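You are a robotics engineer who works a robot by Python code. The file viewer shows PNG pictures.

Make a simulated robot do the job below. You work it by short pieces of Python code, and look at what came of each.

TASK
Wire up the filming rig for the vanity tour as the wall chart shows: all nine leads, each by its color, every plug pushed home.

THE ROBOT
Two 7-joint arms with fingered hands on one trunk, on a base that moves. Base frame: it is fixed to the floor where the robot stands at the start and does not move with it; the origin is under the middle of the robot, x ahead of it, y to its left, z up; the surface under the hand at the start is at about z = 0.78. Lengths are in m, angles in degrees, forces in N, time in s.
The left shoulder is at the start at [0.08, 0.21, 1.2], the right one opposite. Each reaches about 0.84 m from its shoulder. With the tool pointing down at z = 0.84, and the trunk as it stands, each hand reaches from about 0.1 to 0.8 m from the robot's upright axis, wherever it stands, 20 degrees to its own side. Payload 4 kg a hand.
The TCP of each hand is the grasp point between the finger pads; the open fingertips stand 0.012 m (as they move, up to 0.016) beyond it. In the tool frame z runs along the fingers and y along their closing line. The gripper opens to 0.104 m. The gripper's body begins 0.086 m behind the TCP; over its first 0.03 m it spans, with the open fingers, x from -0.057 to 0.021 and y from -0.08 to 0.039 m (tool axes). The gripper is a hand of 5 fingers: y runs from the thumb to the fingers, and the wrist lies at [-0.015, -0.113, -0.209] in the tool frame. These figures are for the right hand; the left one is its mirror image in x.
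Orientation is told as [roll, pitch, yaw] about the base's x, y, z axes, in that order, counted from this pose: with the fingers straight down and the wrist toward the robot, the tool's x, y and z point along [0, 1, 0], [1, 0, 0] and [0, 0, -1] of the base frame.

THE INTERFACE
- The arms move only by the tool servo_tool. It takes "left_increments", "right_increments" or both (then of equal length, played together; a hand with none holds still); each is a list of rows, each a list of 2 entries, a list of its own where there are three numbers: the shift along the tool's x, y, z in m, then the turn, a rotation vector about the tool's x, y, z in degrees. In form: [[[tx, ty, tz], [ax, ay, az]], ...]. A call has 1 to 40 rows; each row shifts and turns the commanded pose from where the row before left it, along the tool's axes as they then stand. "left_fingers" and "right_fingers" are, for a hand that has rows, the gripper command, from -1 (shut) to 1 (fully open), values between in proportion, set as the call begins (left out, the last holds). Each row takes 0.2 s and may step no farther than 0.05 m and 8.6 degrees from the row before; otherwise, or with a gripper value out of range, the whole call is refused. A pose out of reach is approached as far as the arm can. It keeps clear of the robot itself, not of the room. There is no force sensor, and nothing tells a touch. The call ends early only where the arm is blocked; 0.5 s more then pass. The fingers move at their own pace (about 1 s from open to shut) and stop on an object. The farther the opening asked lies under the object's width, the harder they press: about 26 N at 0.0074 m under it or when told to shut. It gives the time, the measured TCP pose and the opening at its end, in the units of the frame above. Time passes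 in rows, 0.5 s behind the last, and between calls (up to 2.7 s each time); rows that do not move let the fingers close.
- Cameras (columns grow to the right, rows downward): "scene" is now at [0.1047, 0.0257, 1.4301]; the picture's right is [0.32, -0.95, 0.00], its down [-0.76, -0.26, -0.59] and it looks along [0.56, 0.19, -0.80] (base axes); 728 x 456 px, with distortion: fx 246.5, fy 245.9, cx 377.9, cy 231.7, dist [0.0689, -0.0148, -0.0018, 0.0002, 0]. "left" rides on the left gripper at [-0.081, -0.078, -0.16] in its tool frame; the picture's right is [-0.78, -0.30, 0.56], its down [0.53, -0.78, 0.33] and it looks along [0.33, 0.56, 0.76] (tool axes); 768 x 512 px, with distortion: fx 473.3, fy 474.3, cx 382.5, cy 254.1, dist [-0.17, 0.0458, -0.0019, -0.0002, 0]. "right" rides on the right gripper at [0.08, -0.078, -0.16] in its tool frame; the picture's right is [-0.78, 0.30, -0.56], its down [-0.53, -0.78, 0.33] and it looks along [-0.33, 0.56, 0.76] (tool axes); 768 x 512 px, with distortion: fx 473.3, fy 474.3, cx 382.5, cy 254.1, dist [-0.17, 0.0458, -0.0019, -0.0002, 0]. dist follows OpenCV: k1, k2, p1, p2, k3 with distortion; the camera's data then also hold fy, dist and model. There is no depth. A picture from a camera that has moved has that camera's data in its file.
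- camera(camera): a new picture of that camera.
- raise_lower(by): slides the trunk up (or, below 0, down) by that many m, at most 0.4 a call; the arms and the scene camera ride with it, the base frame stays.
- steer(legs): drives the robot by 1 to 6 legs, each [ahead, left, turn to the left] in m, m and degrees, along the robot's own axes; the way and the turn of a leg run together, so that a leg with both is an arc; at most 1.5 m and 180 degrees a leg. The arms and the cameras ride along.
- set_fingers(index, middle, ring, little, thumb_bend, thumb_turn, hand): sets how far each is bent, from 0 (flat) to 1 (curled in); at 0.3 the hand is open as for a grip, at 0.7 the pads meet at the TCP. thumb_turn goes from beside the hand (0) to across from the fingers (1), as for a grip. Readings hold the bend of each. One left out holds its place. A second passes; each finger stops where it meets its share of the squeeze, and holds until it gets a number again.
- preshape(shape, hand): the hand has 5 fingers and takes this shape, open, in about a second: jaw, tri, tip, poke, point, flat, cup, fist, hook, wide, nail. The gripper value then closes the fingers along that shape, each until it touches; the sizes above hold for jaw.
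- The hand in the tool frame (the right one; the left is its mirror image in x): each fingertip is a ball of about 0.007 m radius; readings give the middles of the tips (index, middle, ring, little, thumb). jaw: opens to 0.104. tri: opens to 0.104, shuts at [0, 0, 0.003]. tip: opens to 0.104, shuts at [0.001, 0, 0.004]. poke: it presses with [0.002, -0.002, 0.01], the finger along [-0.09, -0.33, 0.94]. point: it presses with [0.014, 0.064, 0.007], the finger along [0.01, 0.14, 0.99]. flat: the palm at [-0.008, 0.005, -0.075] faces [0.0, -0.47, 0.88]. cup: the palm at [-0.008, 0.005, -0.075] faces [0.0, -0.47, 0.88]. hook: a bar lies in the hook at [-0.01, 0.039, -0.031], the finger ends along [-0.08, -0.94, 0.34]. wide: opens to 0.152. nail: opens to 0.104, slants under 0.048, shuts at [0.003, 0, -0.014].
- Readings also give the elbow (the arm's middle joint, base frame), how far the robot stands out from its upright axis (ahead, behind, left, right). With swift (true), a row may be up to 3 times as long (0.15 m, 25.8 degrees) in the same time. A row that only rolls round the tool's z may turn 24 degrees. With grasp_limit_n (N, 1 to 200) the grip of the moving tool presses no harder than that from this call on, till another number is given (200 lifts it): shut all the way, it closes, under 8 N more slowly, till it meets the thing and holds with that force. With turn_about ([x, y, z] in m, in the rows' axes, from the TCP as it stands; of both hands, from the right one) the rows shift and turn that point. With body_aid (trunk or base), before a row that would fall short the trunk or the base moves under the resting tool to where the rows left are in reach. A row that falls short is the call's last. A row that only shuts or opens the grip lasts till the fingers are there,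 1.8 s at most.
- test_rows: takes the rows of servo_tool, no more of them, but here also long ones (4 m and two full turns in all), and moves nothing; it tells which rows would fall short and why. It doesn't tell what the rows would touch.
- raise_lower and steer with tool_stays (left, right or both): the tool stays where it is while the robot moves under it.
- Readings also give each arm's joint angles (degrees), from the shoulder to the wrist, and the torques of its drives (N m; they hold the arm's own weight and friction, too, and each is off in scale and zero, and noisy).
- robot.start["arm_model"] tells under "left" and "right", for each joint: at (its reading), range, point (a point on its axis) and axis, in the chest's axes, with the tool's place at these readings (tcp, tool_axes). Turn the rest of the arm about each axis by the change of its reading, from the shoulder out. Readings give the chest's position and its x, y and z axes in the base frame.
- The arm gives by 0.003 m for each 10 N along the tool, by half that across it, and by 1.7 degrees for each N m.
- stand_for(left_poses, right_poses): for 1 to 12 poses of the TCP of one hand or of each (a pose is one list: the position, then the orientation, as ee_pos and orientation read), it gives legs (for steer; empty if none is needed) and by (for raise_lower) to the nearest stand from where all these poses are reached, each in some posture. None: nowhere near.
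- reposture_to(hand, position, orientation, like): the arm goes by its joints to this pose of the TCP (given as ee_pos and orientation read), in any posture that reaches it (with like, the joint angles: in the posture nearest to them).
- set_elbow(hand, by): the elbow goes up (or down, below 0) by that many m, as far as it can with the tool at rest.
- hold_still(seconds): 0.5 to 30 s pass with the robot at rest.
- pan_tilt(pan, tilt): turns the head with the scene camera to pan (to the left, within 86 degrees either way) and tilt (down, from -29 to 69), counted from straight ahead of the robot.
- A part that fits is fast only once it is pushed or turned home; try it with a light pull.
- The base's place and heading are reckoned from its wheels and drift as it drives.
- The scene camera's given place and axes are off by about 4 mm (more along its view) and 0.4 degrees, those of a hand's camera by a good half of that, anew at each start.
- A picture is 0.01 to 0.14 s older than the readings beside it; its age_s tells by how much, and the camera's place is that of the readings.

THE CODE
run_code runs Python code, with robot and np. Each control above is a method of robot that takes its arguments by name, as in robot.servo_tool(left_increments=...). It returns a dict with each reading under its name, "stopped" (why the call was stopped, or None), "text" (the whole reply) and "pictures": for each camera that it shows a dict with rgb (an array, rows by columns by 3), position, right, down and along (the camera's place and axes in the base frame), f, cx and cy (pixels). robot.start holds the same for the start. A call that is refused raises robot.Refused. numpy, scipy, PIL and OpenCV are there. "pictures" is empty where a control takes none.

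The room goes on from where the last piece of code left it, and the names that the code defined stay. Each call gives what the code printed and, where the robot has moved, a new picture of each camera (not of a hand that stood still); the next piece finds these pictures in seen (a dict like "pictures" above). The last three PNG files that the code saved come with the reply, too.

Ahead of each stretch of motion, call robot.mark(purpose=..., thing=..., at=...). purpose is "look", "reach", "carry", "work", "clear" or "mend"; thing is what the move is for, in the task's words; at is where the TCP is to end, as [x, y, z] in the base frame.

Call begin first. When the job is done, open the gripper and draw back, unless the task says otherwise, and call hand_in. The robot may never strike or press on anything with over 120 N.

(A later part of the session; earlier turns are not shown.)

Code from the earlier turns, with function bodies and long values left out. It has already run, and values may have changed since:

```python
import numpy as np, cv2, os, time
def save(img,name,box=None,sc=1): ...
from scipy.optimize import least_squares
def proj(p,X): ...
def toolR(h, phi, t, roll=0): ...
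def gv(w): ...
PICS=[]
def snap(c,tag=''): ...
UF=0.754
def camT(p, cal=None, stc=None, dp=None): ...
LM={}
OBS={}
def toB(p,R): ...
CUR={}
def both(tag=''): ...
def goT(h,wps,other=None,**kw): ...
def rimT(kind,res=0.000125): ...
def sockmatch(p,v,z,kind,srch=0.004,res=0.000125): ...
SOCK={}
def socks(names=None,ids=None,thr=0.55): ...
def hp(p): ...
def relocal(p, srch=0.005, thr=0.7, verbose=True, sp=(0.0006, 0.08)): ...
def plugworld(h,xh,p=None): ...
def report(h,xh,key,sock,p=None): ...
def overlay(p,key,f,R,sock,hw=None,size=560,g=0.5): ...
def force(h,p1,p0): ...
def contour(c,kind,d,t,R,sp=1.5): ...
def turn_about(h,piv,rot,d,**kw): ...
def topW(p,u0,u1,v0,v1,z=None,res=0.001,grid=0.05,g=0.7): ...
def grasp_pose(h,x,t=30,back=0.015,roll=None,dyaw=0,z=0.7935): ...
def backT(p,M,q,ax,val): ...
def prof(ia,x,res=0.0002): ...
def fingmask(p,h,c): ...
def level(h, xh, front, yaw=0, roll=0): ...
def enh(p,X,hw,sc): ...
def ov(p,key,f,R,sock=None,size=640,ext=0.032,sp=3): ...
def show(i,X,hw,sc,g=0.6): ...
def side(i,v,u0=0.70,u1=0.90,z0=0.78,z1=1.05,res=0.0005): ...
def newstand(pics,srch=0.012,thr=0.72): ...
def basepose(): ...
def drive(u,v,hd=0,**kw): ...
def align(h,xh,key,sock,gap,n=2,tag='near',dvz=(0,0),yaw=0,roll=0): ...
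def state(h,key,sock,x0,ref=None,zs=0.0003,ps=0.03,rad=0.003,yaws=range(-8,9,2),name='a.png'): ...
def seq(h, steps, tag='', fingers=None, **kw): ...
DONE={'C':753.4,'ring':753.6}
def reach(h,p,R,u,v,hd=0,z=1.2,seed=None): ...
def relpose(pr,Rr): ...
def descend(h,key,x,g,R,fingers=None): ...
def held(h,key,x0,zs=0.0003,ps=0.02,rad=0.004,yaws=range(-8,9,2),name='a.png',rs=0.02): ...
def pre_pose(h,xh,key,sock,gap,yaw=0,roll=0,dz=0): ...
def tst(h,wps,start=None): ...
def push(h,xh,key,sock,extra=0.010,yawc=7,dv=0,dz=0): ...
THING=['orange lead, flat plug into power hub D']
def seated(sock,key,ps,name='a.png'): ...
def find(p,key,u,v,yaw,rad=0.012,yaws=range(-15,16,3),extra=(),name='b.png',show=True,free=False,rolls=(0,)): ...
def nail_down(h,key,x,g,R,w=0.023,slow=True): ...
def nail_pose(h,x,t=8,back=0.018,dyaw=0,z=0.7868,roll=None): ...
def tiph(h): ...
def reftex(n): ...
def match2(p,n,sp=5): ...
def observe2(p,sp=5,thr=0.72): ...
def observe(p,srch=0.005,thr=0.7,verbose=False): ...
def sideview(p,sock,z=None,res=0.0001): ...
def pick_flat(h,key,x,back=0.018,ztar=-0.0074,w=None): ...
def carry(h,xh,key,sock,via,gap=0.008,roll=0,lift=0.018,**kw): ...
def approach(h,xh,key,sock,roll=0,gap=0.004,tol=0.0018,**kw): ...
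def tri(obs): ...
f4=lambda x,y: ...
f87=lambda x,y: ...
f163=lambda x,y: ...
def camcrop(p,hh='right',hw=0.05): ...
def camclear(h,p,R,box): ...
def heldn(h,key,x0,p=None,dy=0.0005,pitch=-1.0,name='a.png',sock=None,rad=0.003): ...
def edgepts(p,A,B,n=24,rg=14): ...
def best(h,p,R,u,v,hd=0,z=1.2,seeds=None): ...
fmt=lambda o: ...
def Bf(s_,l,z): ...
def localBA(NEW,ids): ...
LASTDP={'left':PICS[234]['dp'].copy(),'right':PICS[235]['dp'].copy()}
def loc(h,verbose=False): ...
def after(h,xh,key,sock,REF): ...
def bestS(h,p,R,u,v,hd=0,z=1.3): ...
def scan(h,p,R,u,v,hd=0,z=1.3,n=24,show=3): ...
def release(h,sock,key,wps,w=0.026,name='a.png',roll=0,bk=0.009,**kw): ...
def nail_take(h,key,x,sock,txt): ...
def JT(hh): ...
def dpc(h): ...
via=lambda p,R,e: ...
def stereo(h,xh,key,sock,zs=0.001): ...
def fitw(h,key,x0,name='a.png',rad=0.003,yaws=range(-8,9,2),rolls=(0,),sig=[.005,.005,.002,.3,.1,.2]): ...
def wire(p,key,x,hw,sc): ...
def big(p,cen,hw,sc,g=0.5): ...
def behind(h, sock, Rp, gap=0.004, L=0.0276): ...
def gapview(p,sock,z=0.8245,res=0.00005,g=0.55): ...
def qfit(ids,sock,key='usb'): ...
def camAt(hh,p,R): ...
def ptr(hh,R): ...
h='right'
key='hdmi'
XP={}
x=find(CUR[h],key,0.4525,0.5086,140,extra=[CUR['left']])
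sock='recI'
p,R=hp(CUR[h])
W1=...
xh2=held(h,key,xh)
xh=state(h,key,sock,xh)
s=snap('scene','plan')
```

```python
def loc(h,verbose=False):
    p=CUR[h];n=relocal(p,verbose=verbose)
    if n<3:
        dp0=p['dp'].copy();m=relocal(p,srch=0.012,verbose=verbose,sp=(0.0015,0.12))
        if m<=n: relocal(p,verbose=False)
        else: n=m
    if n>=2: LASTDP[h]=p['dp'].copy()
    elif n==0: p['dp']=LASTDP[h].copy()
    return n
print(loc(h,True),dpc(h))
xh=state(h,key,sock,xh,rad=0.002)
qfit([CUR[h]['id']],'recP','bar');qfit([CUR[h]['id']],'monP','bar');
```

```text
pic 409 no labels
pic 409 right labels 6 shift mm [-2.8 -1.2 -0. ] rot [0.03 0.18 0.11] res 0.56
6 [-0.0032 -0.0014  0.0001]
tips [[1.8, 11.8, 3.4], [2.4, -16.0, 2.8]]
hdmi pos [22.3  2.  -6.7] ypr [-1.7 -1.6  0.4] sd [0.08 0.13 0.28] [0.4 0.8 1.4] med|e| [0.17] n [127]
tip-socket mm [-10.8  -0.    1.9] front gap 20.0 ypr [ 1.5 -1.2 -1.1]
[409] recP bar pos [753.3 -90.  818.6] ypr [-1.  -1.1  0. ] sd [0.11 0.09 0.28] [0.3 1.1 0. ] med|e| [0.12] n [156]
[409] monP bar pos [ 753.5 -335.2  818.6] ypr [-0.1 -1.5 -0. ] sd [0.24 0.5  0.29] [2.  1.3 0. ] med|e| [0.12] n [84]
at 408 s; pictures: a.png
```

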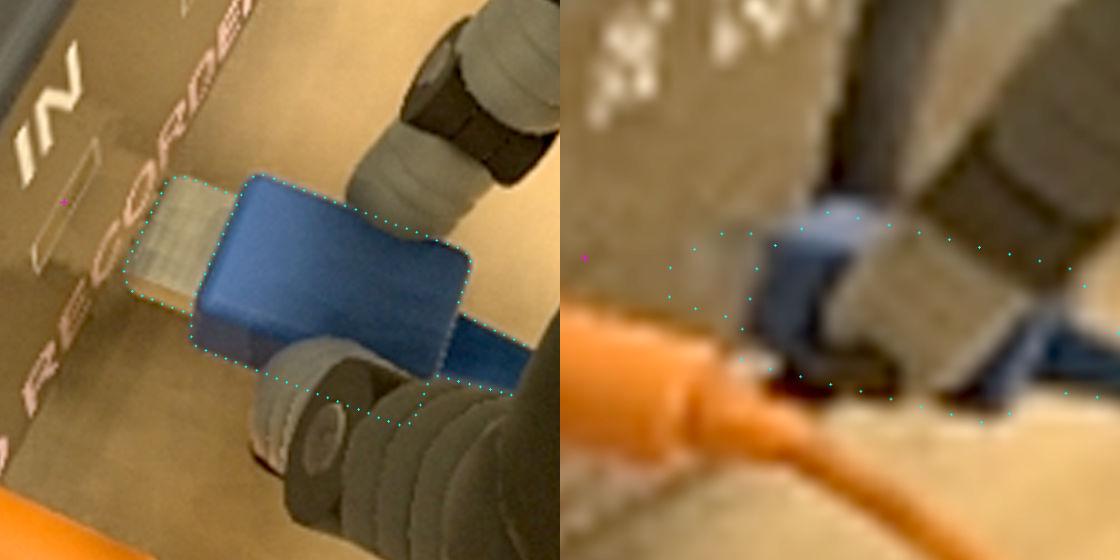

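```python
robot.mark(purpose="work",thing=THING[0],at=toB(hp(CUR[h])[0]+[0.020,0,-0.002],np.eye(3))[0].tolist())
align(h,xh,key,sock,0.003);print(loc(h,True))
xh=state(h,key,sock,xh,rad=0.002)
```

```text
align by mm [ 7.9  0.7 -1.3] rot [ 1.1  1.2 -1.5]
[right 412] moved mm [ 6.3  0.6 -2.2] turn [ 0.7  1.4 -1.4] at [ 0.7214 -0.1316  0.825 ] w 0.0129 tq [-0.05, 10.14, -3.38, 7.09, -0.33, 0.85, 0.03] t 408.7
pic 412 right labels 3 shift mm [-1.3 -0.7  0.1] rot [0.03 0.13 0.05] res {'monI': 0.2, 'monN': 1.0, 'recR': 0.0}
3
tips [[1.8, 11.8, 3.4], [2.4, -16.0, 2.8]]
hdmi pos [22.4  2.1 -6.6] ypr [-0.8 -3.2  0. ] sd [0.08 0.13 0.27] [0.4 0.8 1.4] med|e| [0.1] n [134]
tip-socket mm [-2.9  0.6 -0.5] front gap 12.1 ypr [ 1.  -1.4 -0.7]
at 409 s; pictures: scene, right, a.png
```

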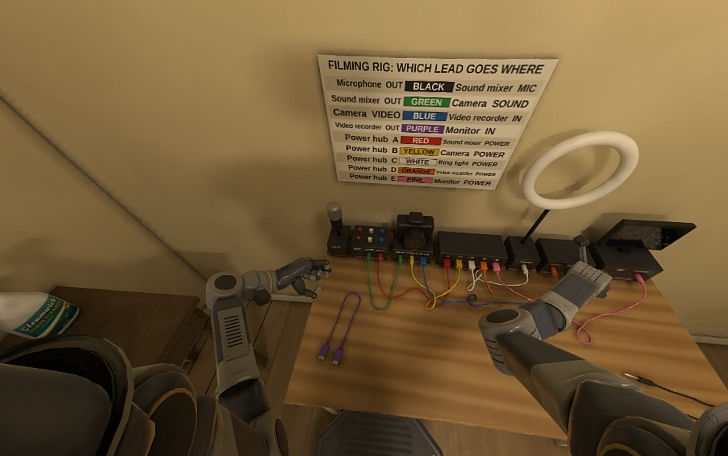

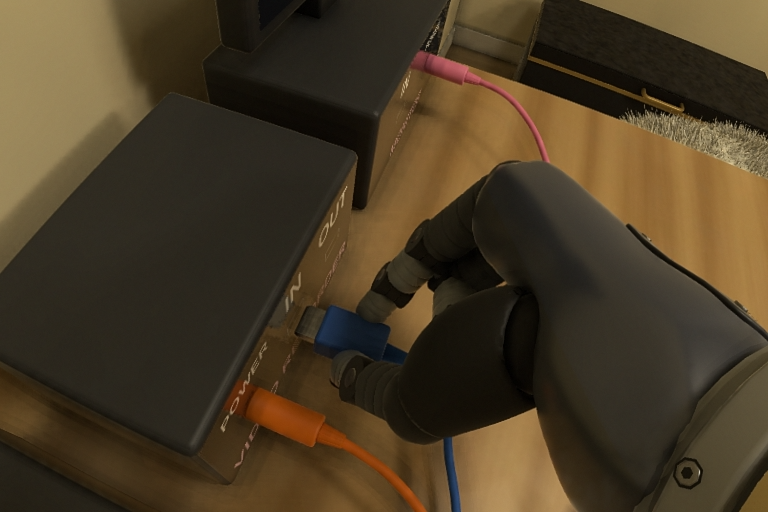

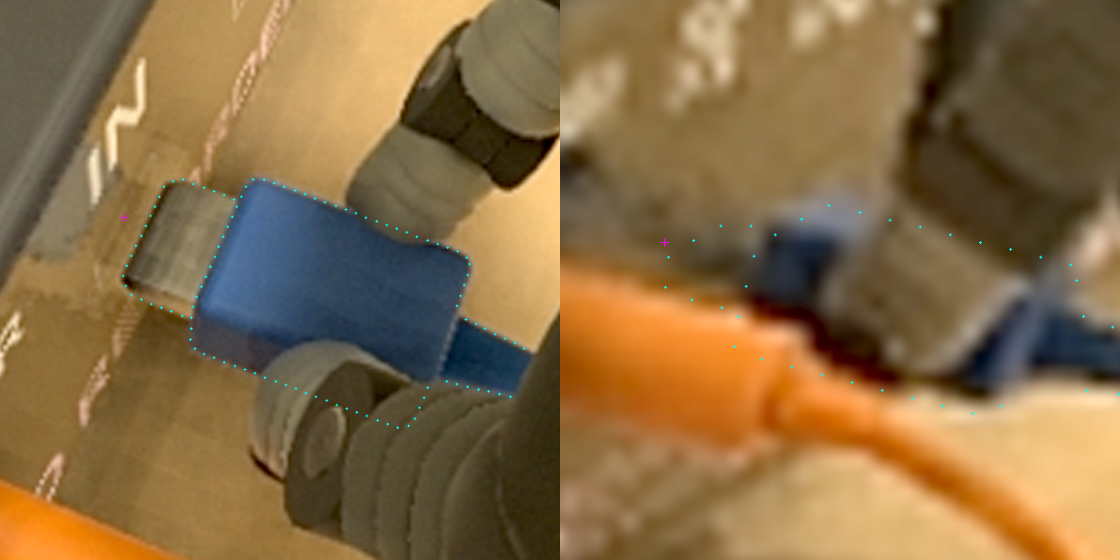

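```python
def reloc2(p,dp0,verbose=True,sp=(0.0005,0.06)):
    p['dp']=np.array(dp0).copy();o=observe(p,0.005,0.7)
    if not o:
        if verbose: print('pic',p['id'],'no labels (kept dp)')
        return 0
    L=np.array([[UF,LM[n]['v'],LM[n]['z']] for n in o]);uv=np.array([m[1] for m in o.values()]);s_=np.r_[[sp[0]]*3,[np.radians(sp[1])]*3]
    def f(x):
        e=(proj(camT(p,dp=x),L)-uv)/0.25;return np.r_[(e/(1+(e**2).sum(1,keepdims=True)/9)**0.45).ravel(),(x-dp0)/s_]
    x=least_squares(f,np.array(dp0),x_scale=0.001).x;p['dp']=x
    e=np.linalg.norm(proj(camT(p),L)-uv,axis=1);OBS[p['id']]={n:m[1] for (n,m),a in zip(o.items(),e) if a<0.8}
    if verbose: print('pic',p['id'],'labels',dict(zip(o,e.round(1).tolist())),'d dp',((x-dp0)[:3]*1e3).round(1))
    return len(o)
def track(h,verbose=True):
    n=reloc2(CUR[h],LASTDP[h],verbose);LASTDP[h]=CUR[h]['dp'].copy();return n
LASTDP[h]=PICS[409]['dp'].copy();track(h);print(dpc(h))
xh=state(h,key,sock,xh,rad=0.002)
qfit([CUR[h]['id']],'recP','bar');
```

```text
pic 412 labels {'monI': 0.1, 'monN': 0.2, 'recI': 0.4, 'recO': 0.1, 'recR': 0.5} d dp [-1.4 -0.2 -0.2]
[-0.0017 -0.0009  0.0002]
tips [[1.8, 11.8, 3.4], [2.4, -16.0, 2.8]]
hdmi pos [22.4  2.1 -6.5] ypr [-0.7 -3.6 -0.2] sd [0.08 0.13 0.27] [0.4 0.8 1.4] med|e| [0.09] n [134]
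tip-socket mm [-2.9  0.8 -0.4] front gap 12.1 ypr [ 1.1 -1.8 -0.8]
[412] recP bar pos [753.2 -89.9 818.6] ypr [-1.  -0.9  0. ] sd [0.09 0.09 0.29] [0.3 0.9 0. ] med|e| [0.14] n [159]
at 409 s; pictures: a.png
```

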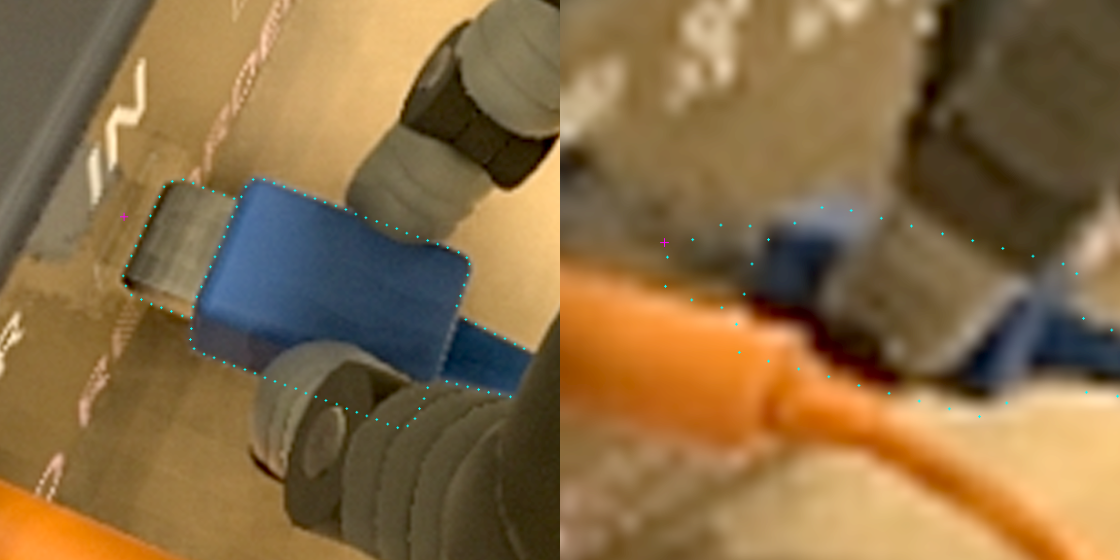

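```python
xh[4]=np.radians(-2.0);REF=CUR[h]
seq(h,[([0.002,-0.0006,0.0004],[0,0,-0.7],1,SOCK[sock]),([0.0058,0,0],[0,0,-1.0],2,SOCK[sock])],tag='enter');track(h)
xh2=state(h,key,sock,xh,ref=REF,rad=0.002)
```

```text
[right 414] asked [7.8 0.3 0.4] moved [ 7.1 -1.6  0.9] turn [ 0.2  0.2 -1.5] at [ 0.7285 -0.1332  0.8259] w 0.0124 t 409.9
pic 414 labels {'monI': 0.3, 'monN': 0.2, 'recP': 0.1, 'recI': 0.2, 'recO': 0.2} d dp [0.  0.9 0.2]
tips [[1.0, 11.9, 3.7], [1.1, -15.8, 2.9]]
force on plug (u,v,z) [ 3.4  0.8 -0. ] resid [ 0.15  0.13 -0.2  -0.1  -0.02 -0.02 -0.05]
hdmi pos [20.9  2.9 -6.6] ypr [ 1.4 -2.7 -0.6] sd [0.09 0.14 0.28] [0.5 1.1 1.5] med|e| [0.09] n [105]
tip-socket mm [ 2.2  0.2 -0.5] front gap 6.9 ypr [ 1.7 -0.8 -1. ]
at 410 s; pictures: scene, right, a.png
```

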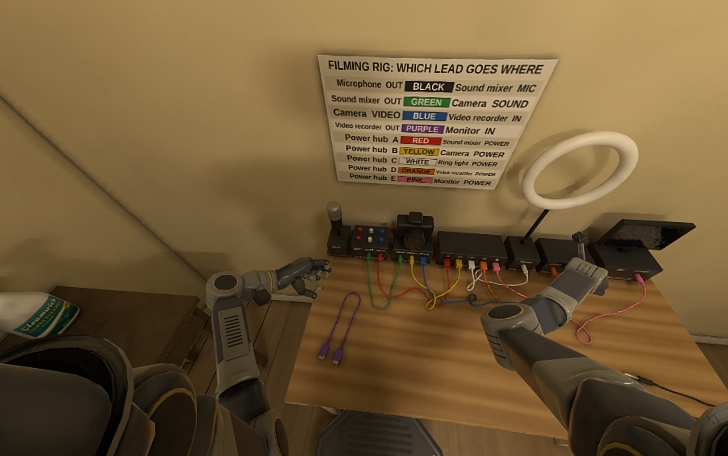

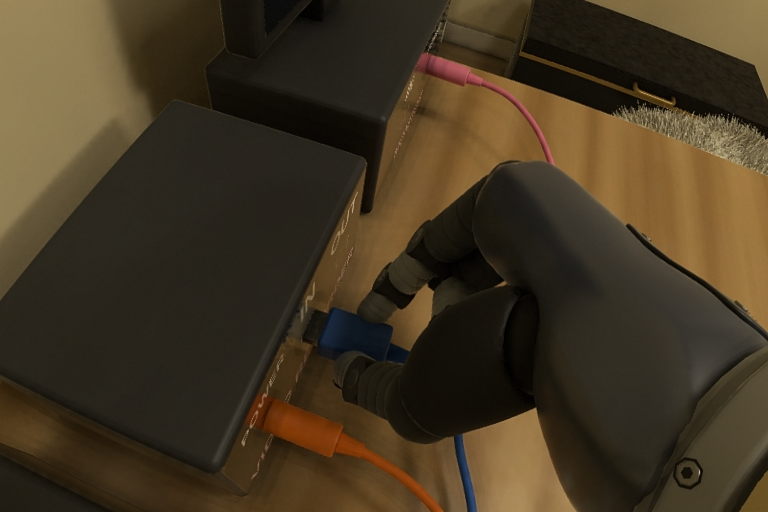

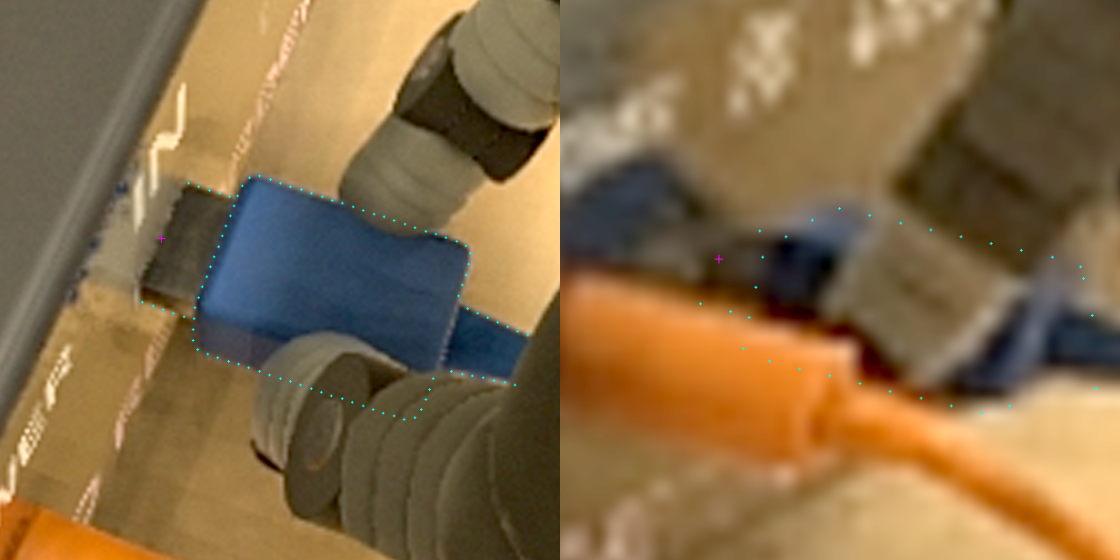

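```python
xh=xh2
seq(h,[([0.008,-0.0002,0],[0,0,-2.7],3,SOCK[sock]),([0.010,0,0],[0,0,-2.0],4,SOCK[sock]+[0.006,0,0])],tag='push');track(h);force(h,CUR[h],REF)
qfit([CUR[h]['id']],'recI','hdmi');qfit([CUR[h]['id']],'recP','bar')
save(np.hstack([gapview(CUR[h],'recI'),gapview(CUR[h],'recP',z=0.8240)]),'b.png')
```

```text
[right 416] asked [17.8  1.8  0. ] moved [11.6  2.6  0.8] turn [ 0.2  0.3 -5.4] at [ 0.7401 -0.1306  0.8267] w 0.01 t 411.9
pic 416 labels {'monI': 2.3} d dp [ 0.3 -0.1 -0.1]
force on plug (u,v,z) [13.   1.3 -2.2] resid [ 0.43  0.89 -0.98 -0.94 -0.4  -0.14 -0.05]
[416] recI hdmi pos [ 754.8 -128.6  818.5] ypr [ 0.6 -0.5 -4.8] sd [0.11 0.17 0.3 ] [1.3 2.6 2. ] med|e| [0.1] n [47]
[416] recP bar pos [754.4 -88.5 818.6] ypr [-0.8 -1.3  0. ] sd [0.11 0.09 0.29] [0.5 1.9 0. ] med|e| [0.12] n [133]
at 412 s; pictures: scene, right, b.png
```

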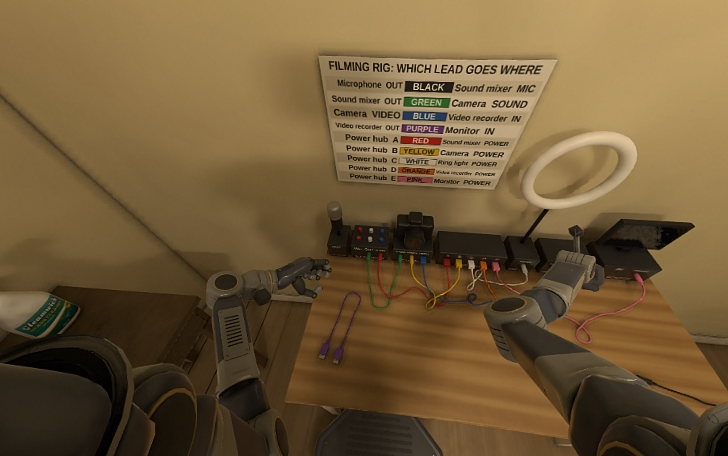

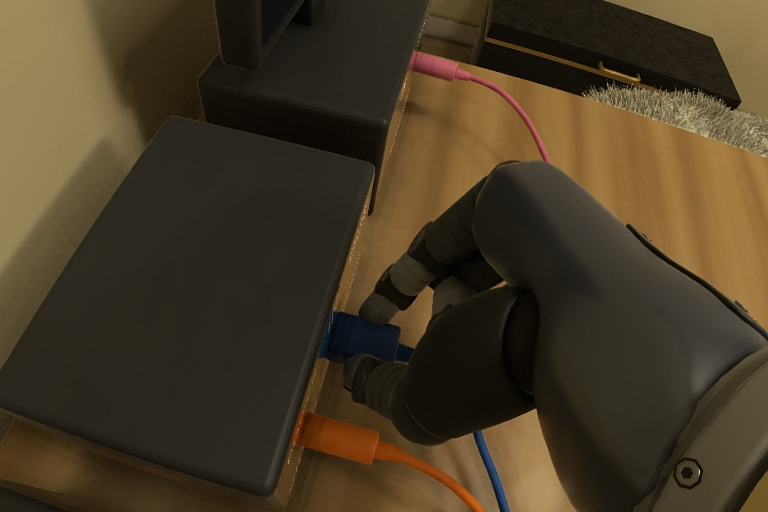

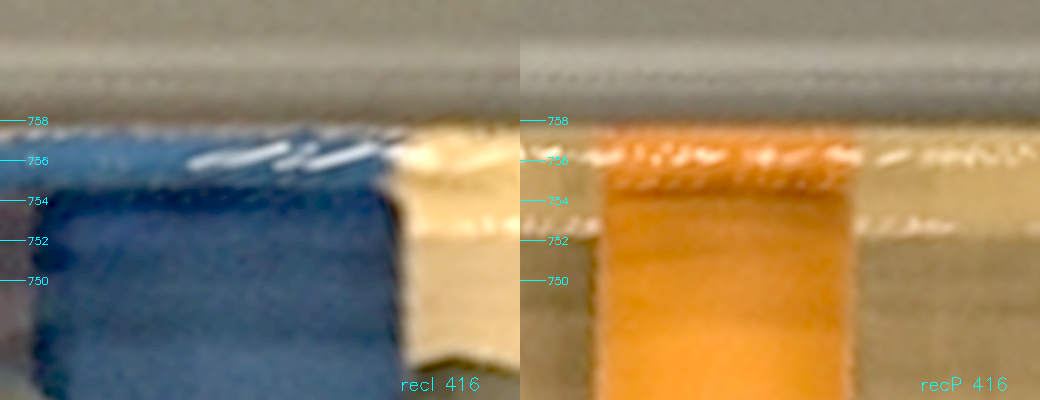

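```python
seq(h,[([-0.0115,0,0],[0,0,4.0],3,SOCK[sock])],tag='pull');track(h);force(h,CUR[h],REF)
qfit([CUR[h]['id']],'recI','hdmi');qfit([CUR[h]['id']],'recP','bar')
g,R=grasp_pose(h,XP['p1'],back=0.018)
p,R0=hp(CUR[h])
W=[(p+[0.001,0,0.0008],R0,0.0005),(p+[-0.012,0,0.028],R0,0.012),(np.array([0.62,-0.03,0.89]),toolR(h,25,30,0)),(np.array([0.50,0.30,0.89]),toolR(h,105,30,0)),(g+[0,0,0.045],R)]
PL=np.array([0.58,0.72,1.0]);RL=hp(CUR['left'])[1]
goT(h,W,other=[(PL,RL)],test=True);print(tst(h,W+[(g,R)]))
```

```text
[right 418] asked [-11.4  -1.    0. ] moved [-2.6 -1.5 -0.4] turn [-0.1 -0.5  4.7] at [ 0.7375 -0.1321  0.8263] w 0.0103 t 413.5
pic 418 labels {'monI': 1.4, 'monN': 0.1, 'recP': 0.1, 'recI': 0.4, 'recR': 0.1} d dp [ 0.4  0.2 -0.3]
force on plug (u,v,z) [-0.3  0.6 -1.5] resid [-0.01  0.35  0.25 -0.08 -0.03 -0.   -0.04]
[418] recI hdmi pos [ 753.7 -129.8  818.5] ypr [-0.1 -0.5 -4. ] sd [0.11 0.16 0.29] [1.2 2.4 2.1] med|e| [0.1] n [56]
[418] recP bar pos [753.2 -89.8 818.6] ypr [-0.9 -1.   0. ] sd [0.15 0.08 0.28] [0.4 1.6 0. ] med|e| [0.13] n [156]
31 every row is in reach
left fingertips at the last pose, as now bent (base frame): [[0.509, 0.781, 1.016], [0.489, 0.815, 1.03], [0.492, 0.834, 1.026], [0.495, 0.847, 1.025], [0.473, 0.792, 1.006]]
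right fingertips at the last pose, as now bent (base frame): [[0.367, 0.67, 0.833], [0.406, 0.65, 0.883], [0.424, 0.646, 0.881], [0.437, 0.644, 0.879], [0.367, 0.641, 0.833]]
(32, True, 'every row is in reach')
at 414 s; pictures: scene, right
```

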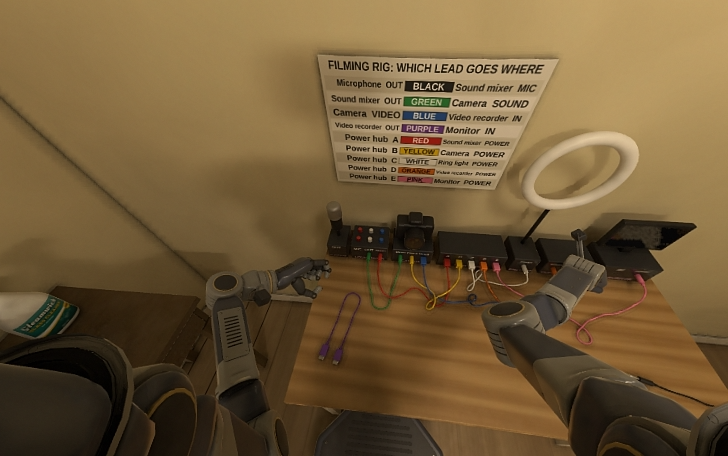

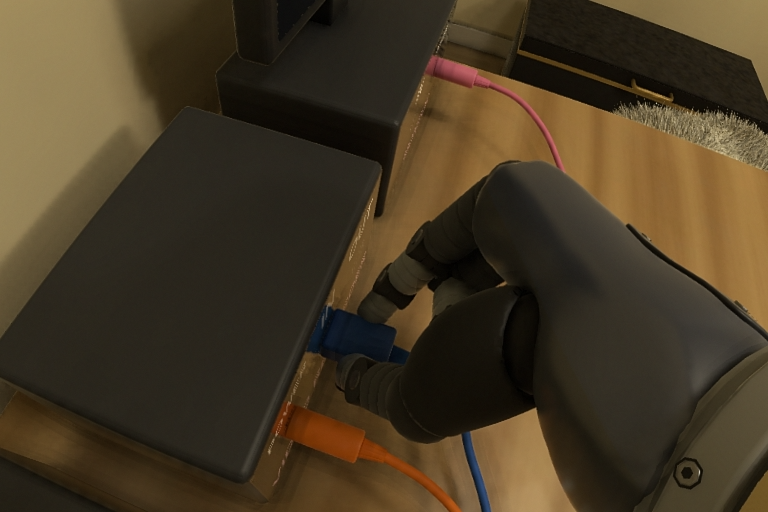

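```python
seq(h,[([-0.003,0,0.0005],None,1)],tag='pull');track(h);force(h,CUR[h],REF)
qfit([CUR[h]['id']],'recI','hdmi');qfit([CUR[h]['id']],'recP','bar');
```

```text
[right 420] asked [-3.   0.   0.5] moved [-1.2  0.8 -0.5] turn [-0.1  0.  -0. ] at [ 0.7363 -0.1313  0.8258] w 0.0109 t 414.2
pic 420 labels {'monI': 0.1, 'monN': 0.2, 'recP': 0.1, 'recI': 0.1} d dp [-0.2 -0.1 -0.1]
force on plug (u,v,z) [-4.   0.  -1.4] resid [ 0.05  0.46  0.3  -0.1  -0.01 -0.01 -0.06]
[420] recI hdmi pos [ 753.3 -129.7  818.5] ypr [-2.4 -1.2 -3.6] sd [0.11 0.16 0.28] [1.1 2.3 2. ] med|e| [0.09] n [66]
[420] recP bar pos [753.4 -90.  818.6] ypr [-0.6 -2.9 -0. ] sd [0.12 0.09 0.29] [0.4 1.4 0. ] med|e| [0.11] n [153]
at 414 s; pictures: scene
```

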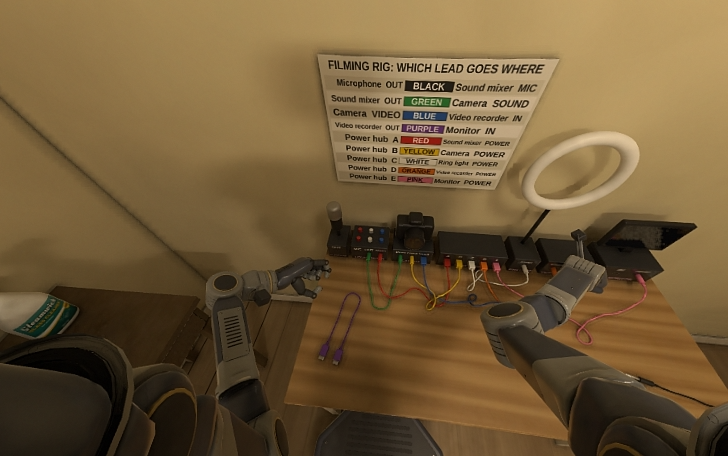

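```python
seq(h,[([0.008,0,0],[0,0,-1.0],2,SOCK[sock])],tag='seat');track(h);force(h,CUR[h],REF)
qfit([CUR[h]['id']],'recI','hdmi');qfit([CUR[h]['id']],'recP','bar')
THING[0]='purple lead, first plug into Monitor IN'
p,R0=hp(CUR[h])
W=[(p+[-0.003,0,0.0008],R0,0.0012),(p+[-0.016,0,0.028],R0,0.012),(np.array([0.62,-0.03,0.89]),toolR(h,25,30,0)),(np.array([0.50,0.30,0.89]),toolR(h,105,30,0)),(g+[0,0,0.045],R)]
robot.mark(purpose="reach",thing='purple lead, first plug',at=toB(g,R)[0].tolist())
goT(h,W,other=[(PL,RL)],fingers=gv(0.029),tag='hover')
LASTDP[h]=np.zeros(6);loc('left');print(loc(h,True))
x=find(CUR[h],key,0.422,0.6133,168)
```

```text
[right 422] asked [8.  0.3 0. ] moved [ 2.1 -1.1  0.5] turn [ 0.2  0.2 -1.1] at [ 0.7384 -0.1324  0.8263] w 0.0093 t 415.1
pic 422 labels {'monI': 1.8, 'monN': 0.3, 'recP': 0.1, 'recI': 0.1} d dp [0.3 0.2 0.4]
force on plug (u,v,z) [ 2.7  1.3 -0.7] resid [ 0.14  0.53 -0.13 -0.31 -0.14 -0.05 -0.05]
[422] recI hdmi pos [ 753.2 -130.   818.5] ypr [ 1.4 -1.8 -4.8] sd [0.09 0.16 0.28] [0.7 1.3 1.9] med|e| [0.12] n [82]
[422] recP bar pos [753.3 -89.9 818.6] ypr [-0.7 -2.   0. ] sd [0.13 0.09 0.29] [0.4 1.5 0. ] med|e| [0.14] n [156]
[right 424] rows 32 err mm [ 3.5  4.6 -2.6] deg 0.35 at [0.4449 0.6138 0.8359] w 0.0302 q [-54, 22, 22, 65, 39, -77, -42] elb [0.28 0.3  1.01] t 422.8
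pic 424 no labels
pic 424 no labels
0
hdmi pos [421.1 612.1 784.6] ypr [168.2   0.2  -0.1] sd [0.08 0.14 0.29] [0.6 0.7 0.8] med|e| [0.17] n [101]
at 423 s; pictures: scene, right, left, b.png
```

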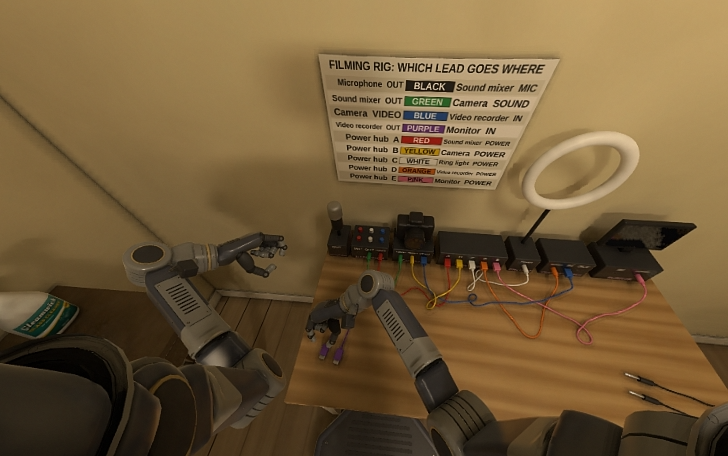

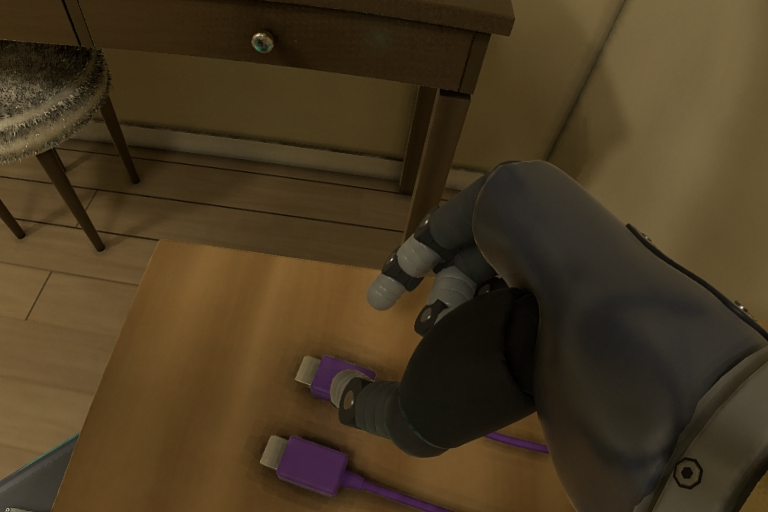

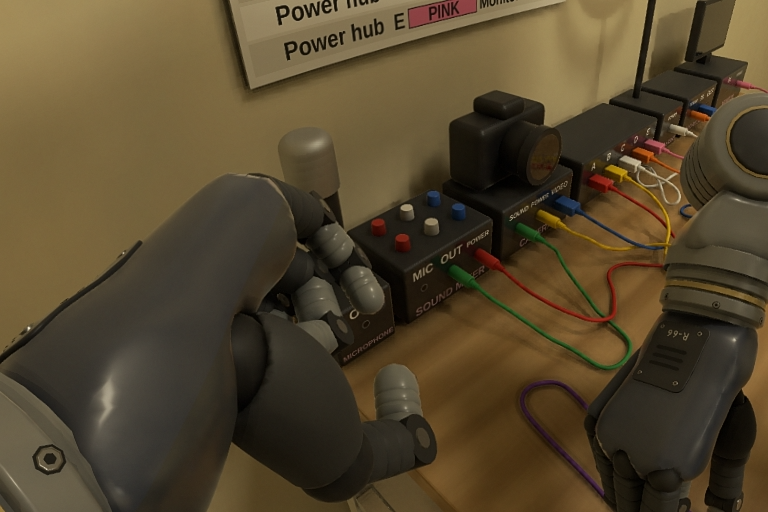

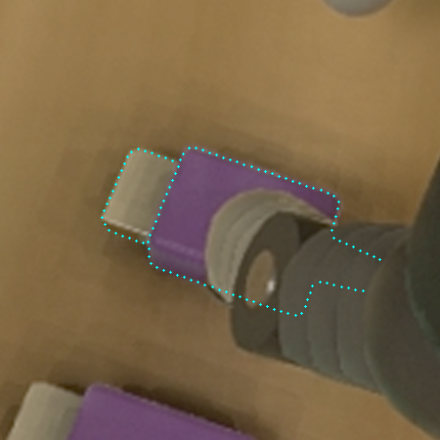

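```python
DONE['recI']=753.3;sock='monI'
xh=pick_flat(h,key,x)
```

```text
[right 426] rows 5 err mm [ 1.  -2.   0.1] deg 0.28 at [0.4415 0.606  0.7922] w 0.0305 q [-52, 21, 22, 58, 41, -72, -48] elb [0.28 0.3  1.01] t 424.1
hdmi pos [421.1 611.4 784.5] ypr [168.4   0.4  -0.2] sd [0.05 0.14 0.25] [0.3 0.5 0.6] med|e| [0.16] n [205]
in hand [21.  -1.  -7.8] [0.3 0.5 1. ] tips [[-0.1, 22.6, 4.0], [0.7, -22.4, 3.4]] tq [-0.27, 7.39, -1.29, 5.88, 0.2, 0.18, -0.04] z 0.7922
force on plug (u,v,z) [-0.6  0.3 -3.1] resid [ 0.26  0.21 -0.05 -0.26  0.03 -0.02 -0.01]
[right 428] w 0.0121 tips [[1.1, 12.2, 3.7], [1.8, -15.7, 2.6]] at [0.4414 0.6061 0.7918] tq [-0.5, 6.92, -1.03, 6.63, 0.49, 0.17, -0.05] t 425.6
hdmi pos [21.1  2.8 -7.3] ypr [0.5 1.1 0.7] sd [0.08 0.13 0.28] [0.4 0.7 1. ] med|e| [0.14] n [132]
   tips [[1.1, 12.2, 3.7], [1.8, -15.7, 2.6]]
at 426 s; pictures: scene, right, a.png
```

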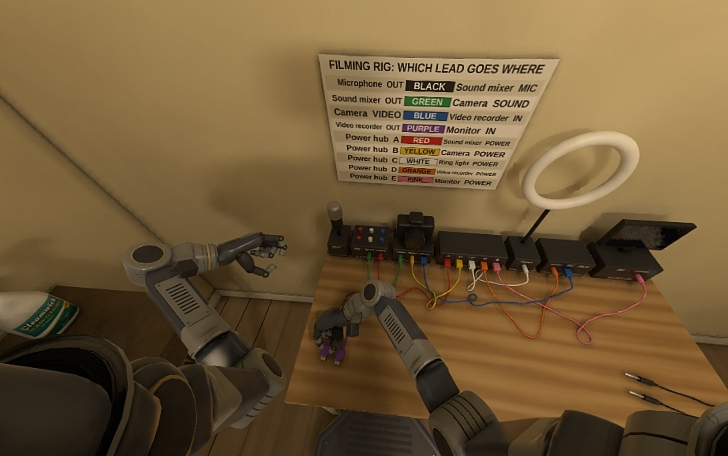

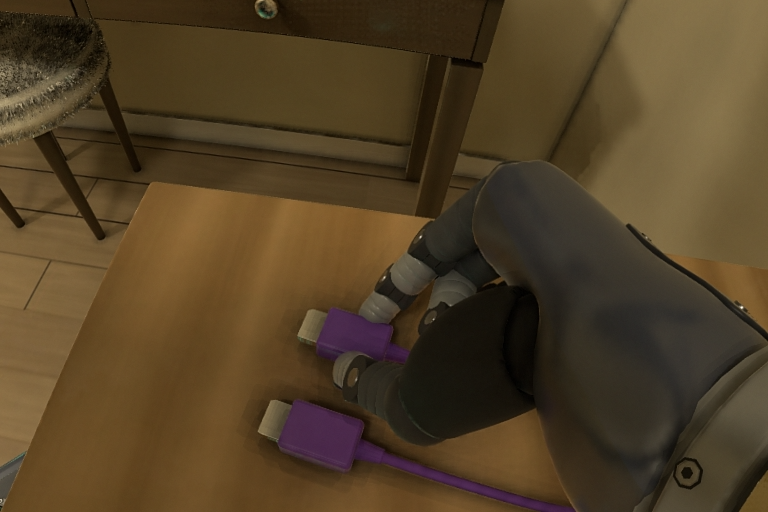

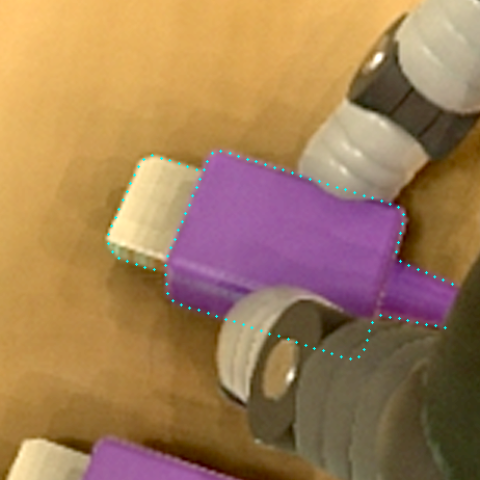

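```python
robot.mark(purpose="carry",thing='purple lead, first plug to Monitor IN',at=toB(SOCK['monI']+[-0.02,0,0.007],np.eye(3))[0].tolist())
p,R=hp(CUR[h])
W1=[(p+[0,0,0.018],R,0.009),(np.array([0.42,0.57,0.87]),toolR(h,145,30,0)),(np.array([0.41,0.45,0.91]),toolR(h,85,30,0)),(np.array([0.41,0.30,0.905]),toolR(h,35,30,0)),(np.array([0.41,0.14,0.885]),toolR(h,12,30,0))]
print(tst(h,W1))
goT(h,W1,tag='mid');loc(h)
xh=held(h,key,xh)
s=snap('scene','plan');relocal(s,verbose=False)
save(topW(s,0.32,0.80,0.0,0.70,res=0.0008),'b.png')
```

```text
(25, True, 'every row is in reach')
[right 430] rows 25 err mm [-0.4 -2.4 -0.3] deg 0.23 at [0.4096 0.1376 0.8847] w 0.0125 q [-23, -56, 4, 126, -47, -58, 132] elb [-0.    0.13  1.14] t 431.1
hdmi pos [22.   1.4 -7.2] ypr [-4.5 -0.1  1. ] sd [0.07 0.13 0.27] [0.4 0.7 1. ] med|e| [0.14] n [115]
   tips [[1.1, 12.2, 3.7], [2.2, -16.3, 3.1]]
at 432 s; pictures: scene, right, a.png, b.png
```

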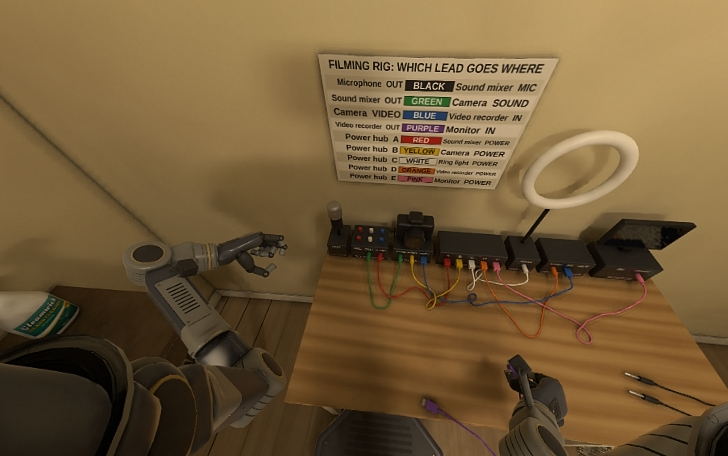

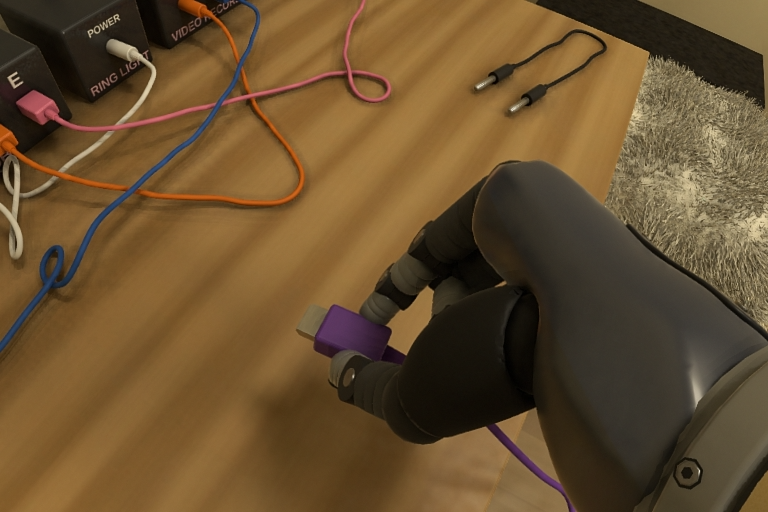

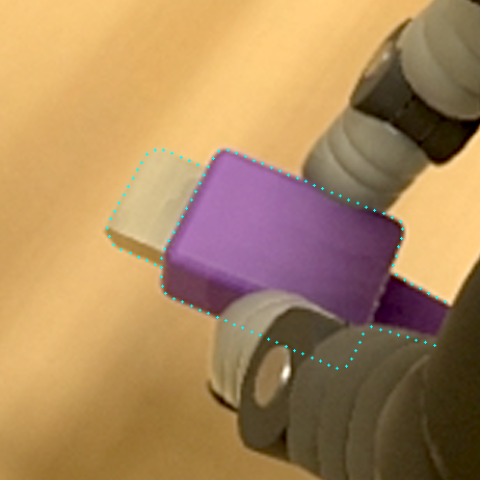

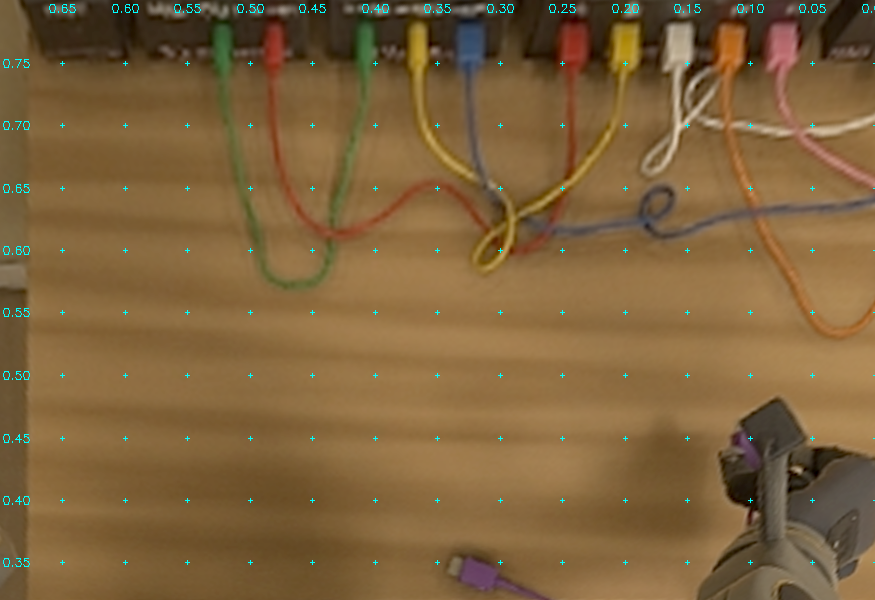

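```python
save(s['rgb'],'a.png',box=(380,330,600,456),sc=5)
save(topW(s,0.22,0.50,0.0,0.45,res=0.0005),'b.png')
```

```text
at 432 s; pictures: a.png, b.png
```

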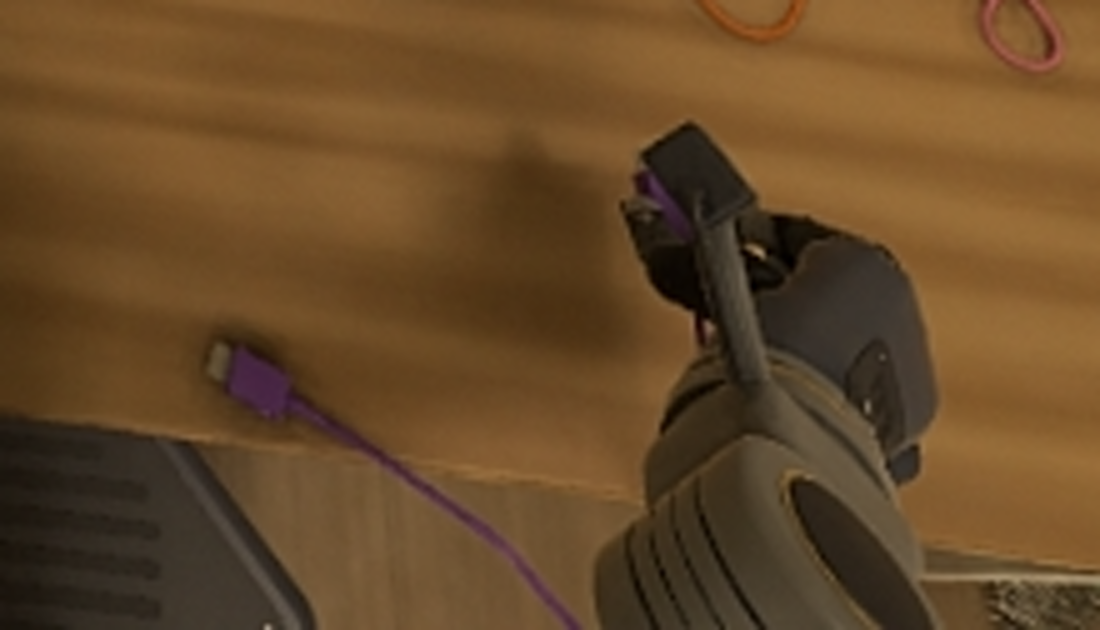

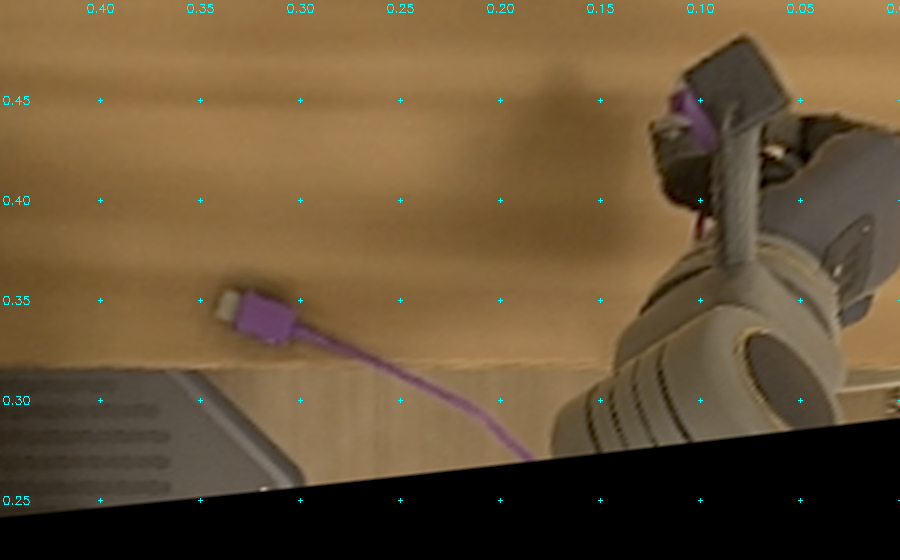

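```python
goT(h,[(np.array([0.49,0.17,0.90]),toolR(h,14,30,0),0.03),(np.array([0.575,0.15,0.885]),toolR(h,10,30,0),0.03)],tag='mid');loc(h)
s=snap('scene','plan');relocal(s,verbose=False)
save(topW(s,0.28,0.70,-0.05,0.50,res=0.0007),'b.png')
```

```text
[right 433] rows 7 err mm [ 1.8 -1.4 -2.5] deg 0.2 at [0.5768 0.1486 0.8825] w 0.0108 q [-22, -15, 14, 109, -36, -70, 105] elb [0.14 0.19 1.01] t 433.7
at 434 s; pictures: scene, right, b.png
```

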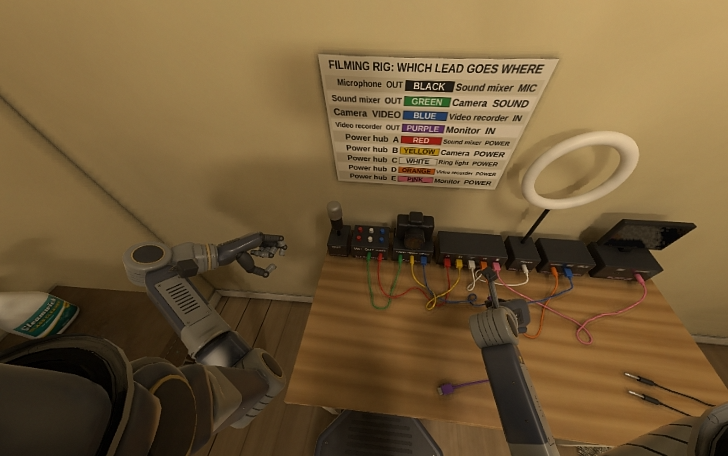

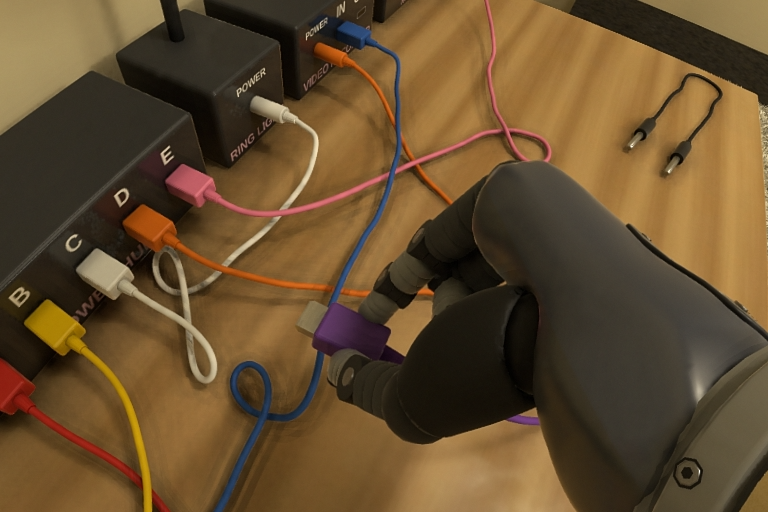

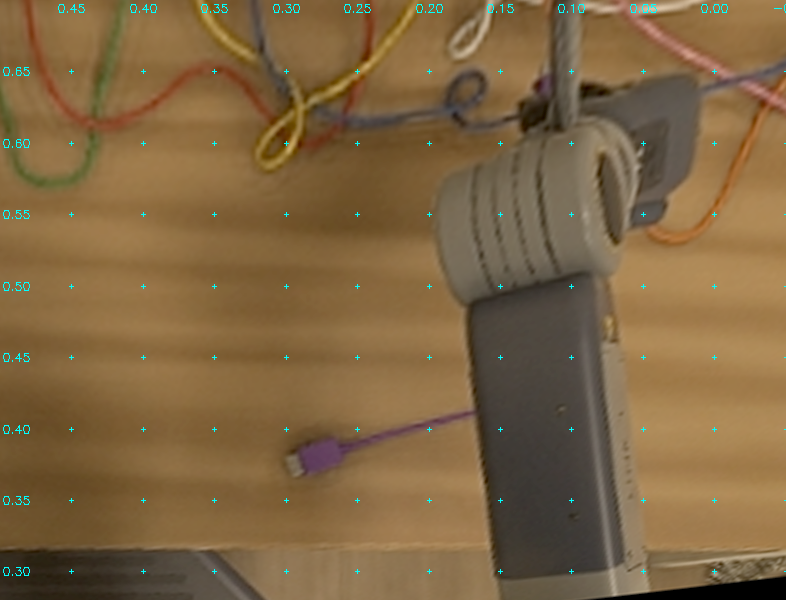

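```python
drive(0.150,0.16,0.5)
a,b=both('stand');newstand([a,b]);print(basepose())
xh=held(h,key,xh)
s=snap('scene','plan');relocal(s,verbose=False)
save(topW(s,0.30,0.80,-0.42,0.30,res=0.0008),'b.png')
```

```text
leg [-0.006 -0.274  0.   ] base now [0.151 0.159 0.209] t 436.7
 pic 435 left 13 labels, med res 0.37 dp [-0.3  0.1  0.1]
 pic 436 right 6 labels, med res 0.14 dp [ 0.3 -0.1  0.1]
stand 10 [0.9 2. ] 0.2
(np.float64(0.14867903021984405), np.float64(0.15881180339422057), np.float64(0.19866235001878255))
hdmi pos [21.2  1.8 -7.2] ypr [-2.6 -0.9  0.8] sd [0.07 0.14 0.27] [0.4 0.7 1. ] med|e| [0.13] n [106]
   tips [[1.1, 13.4, 4.1], [1.6, -16.1, 2.5]]
at 437 s; pictures: scene, right, left, a.png, b.png
```

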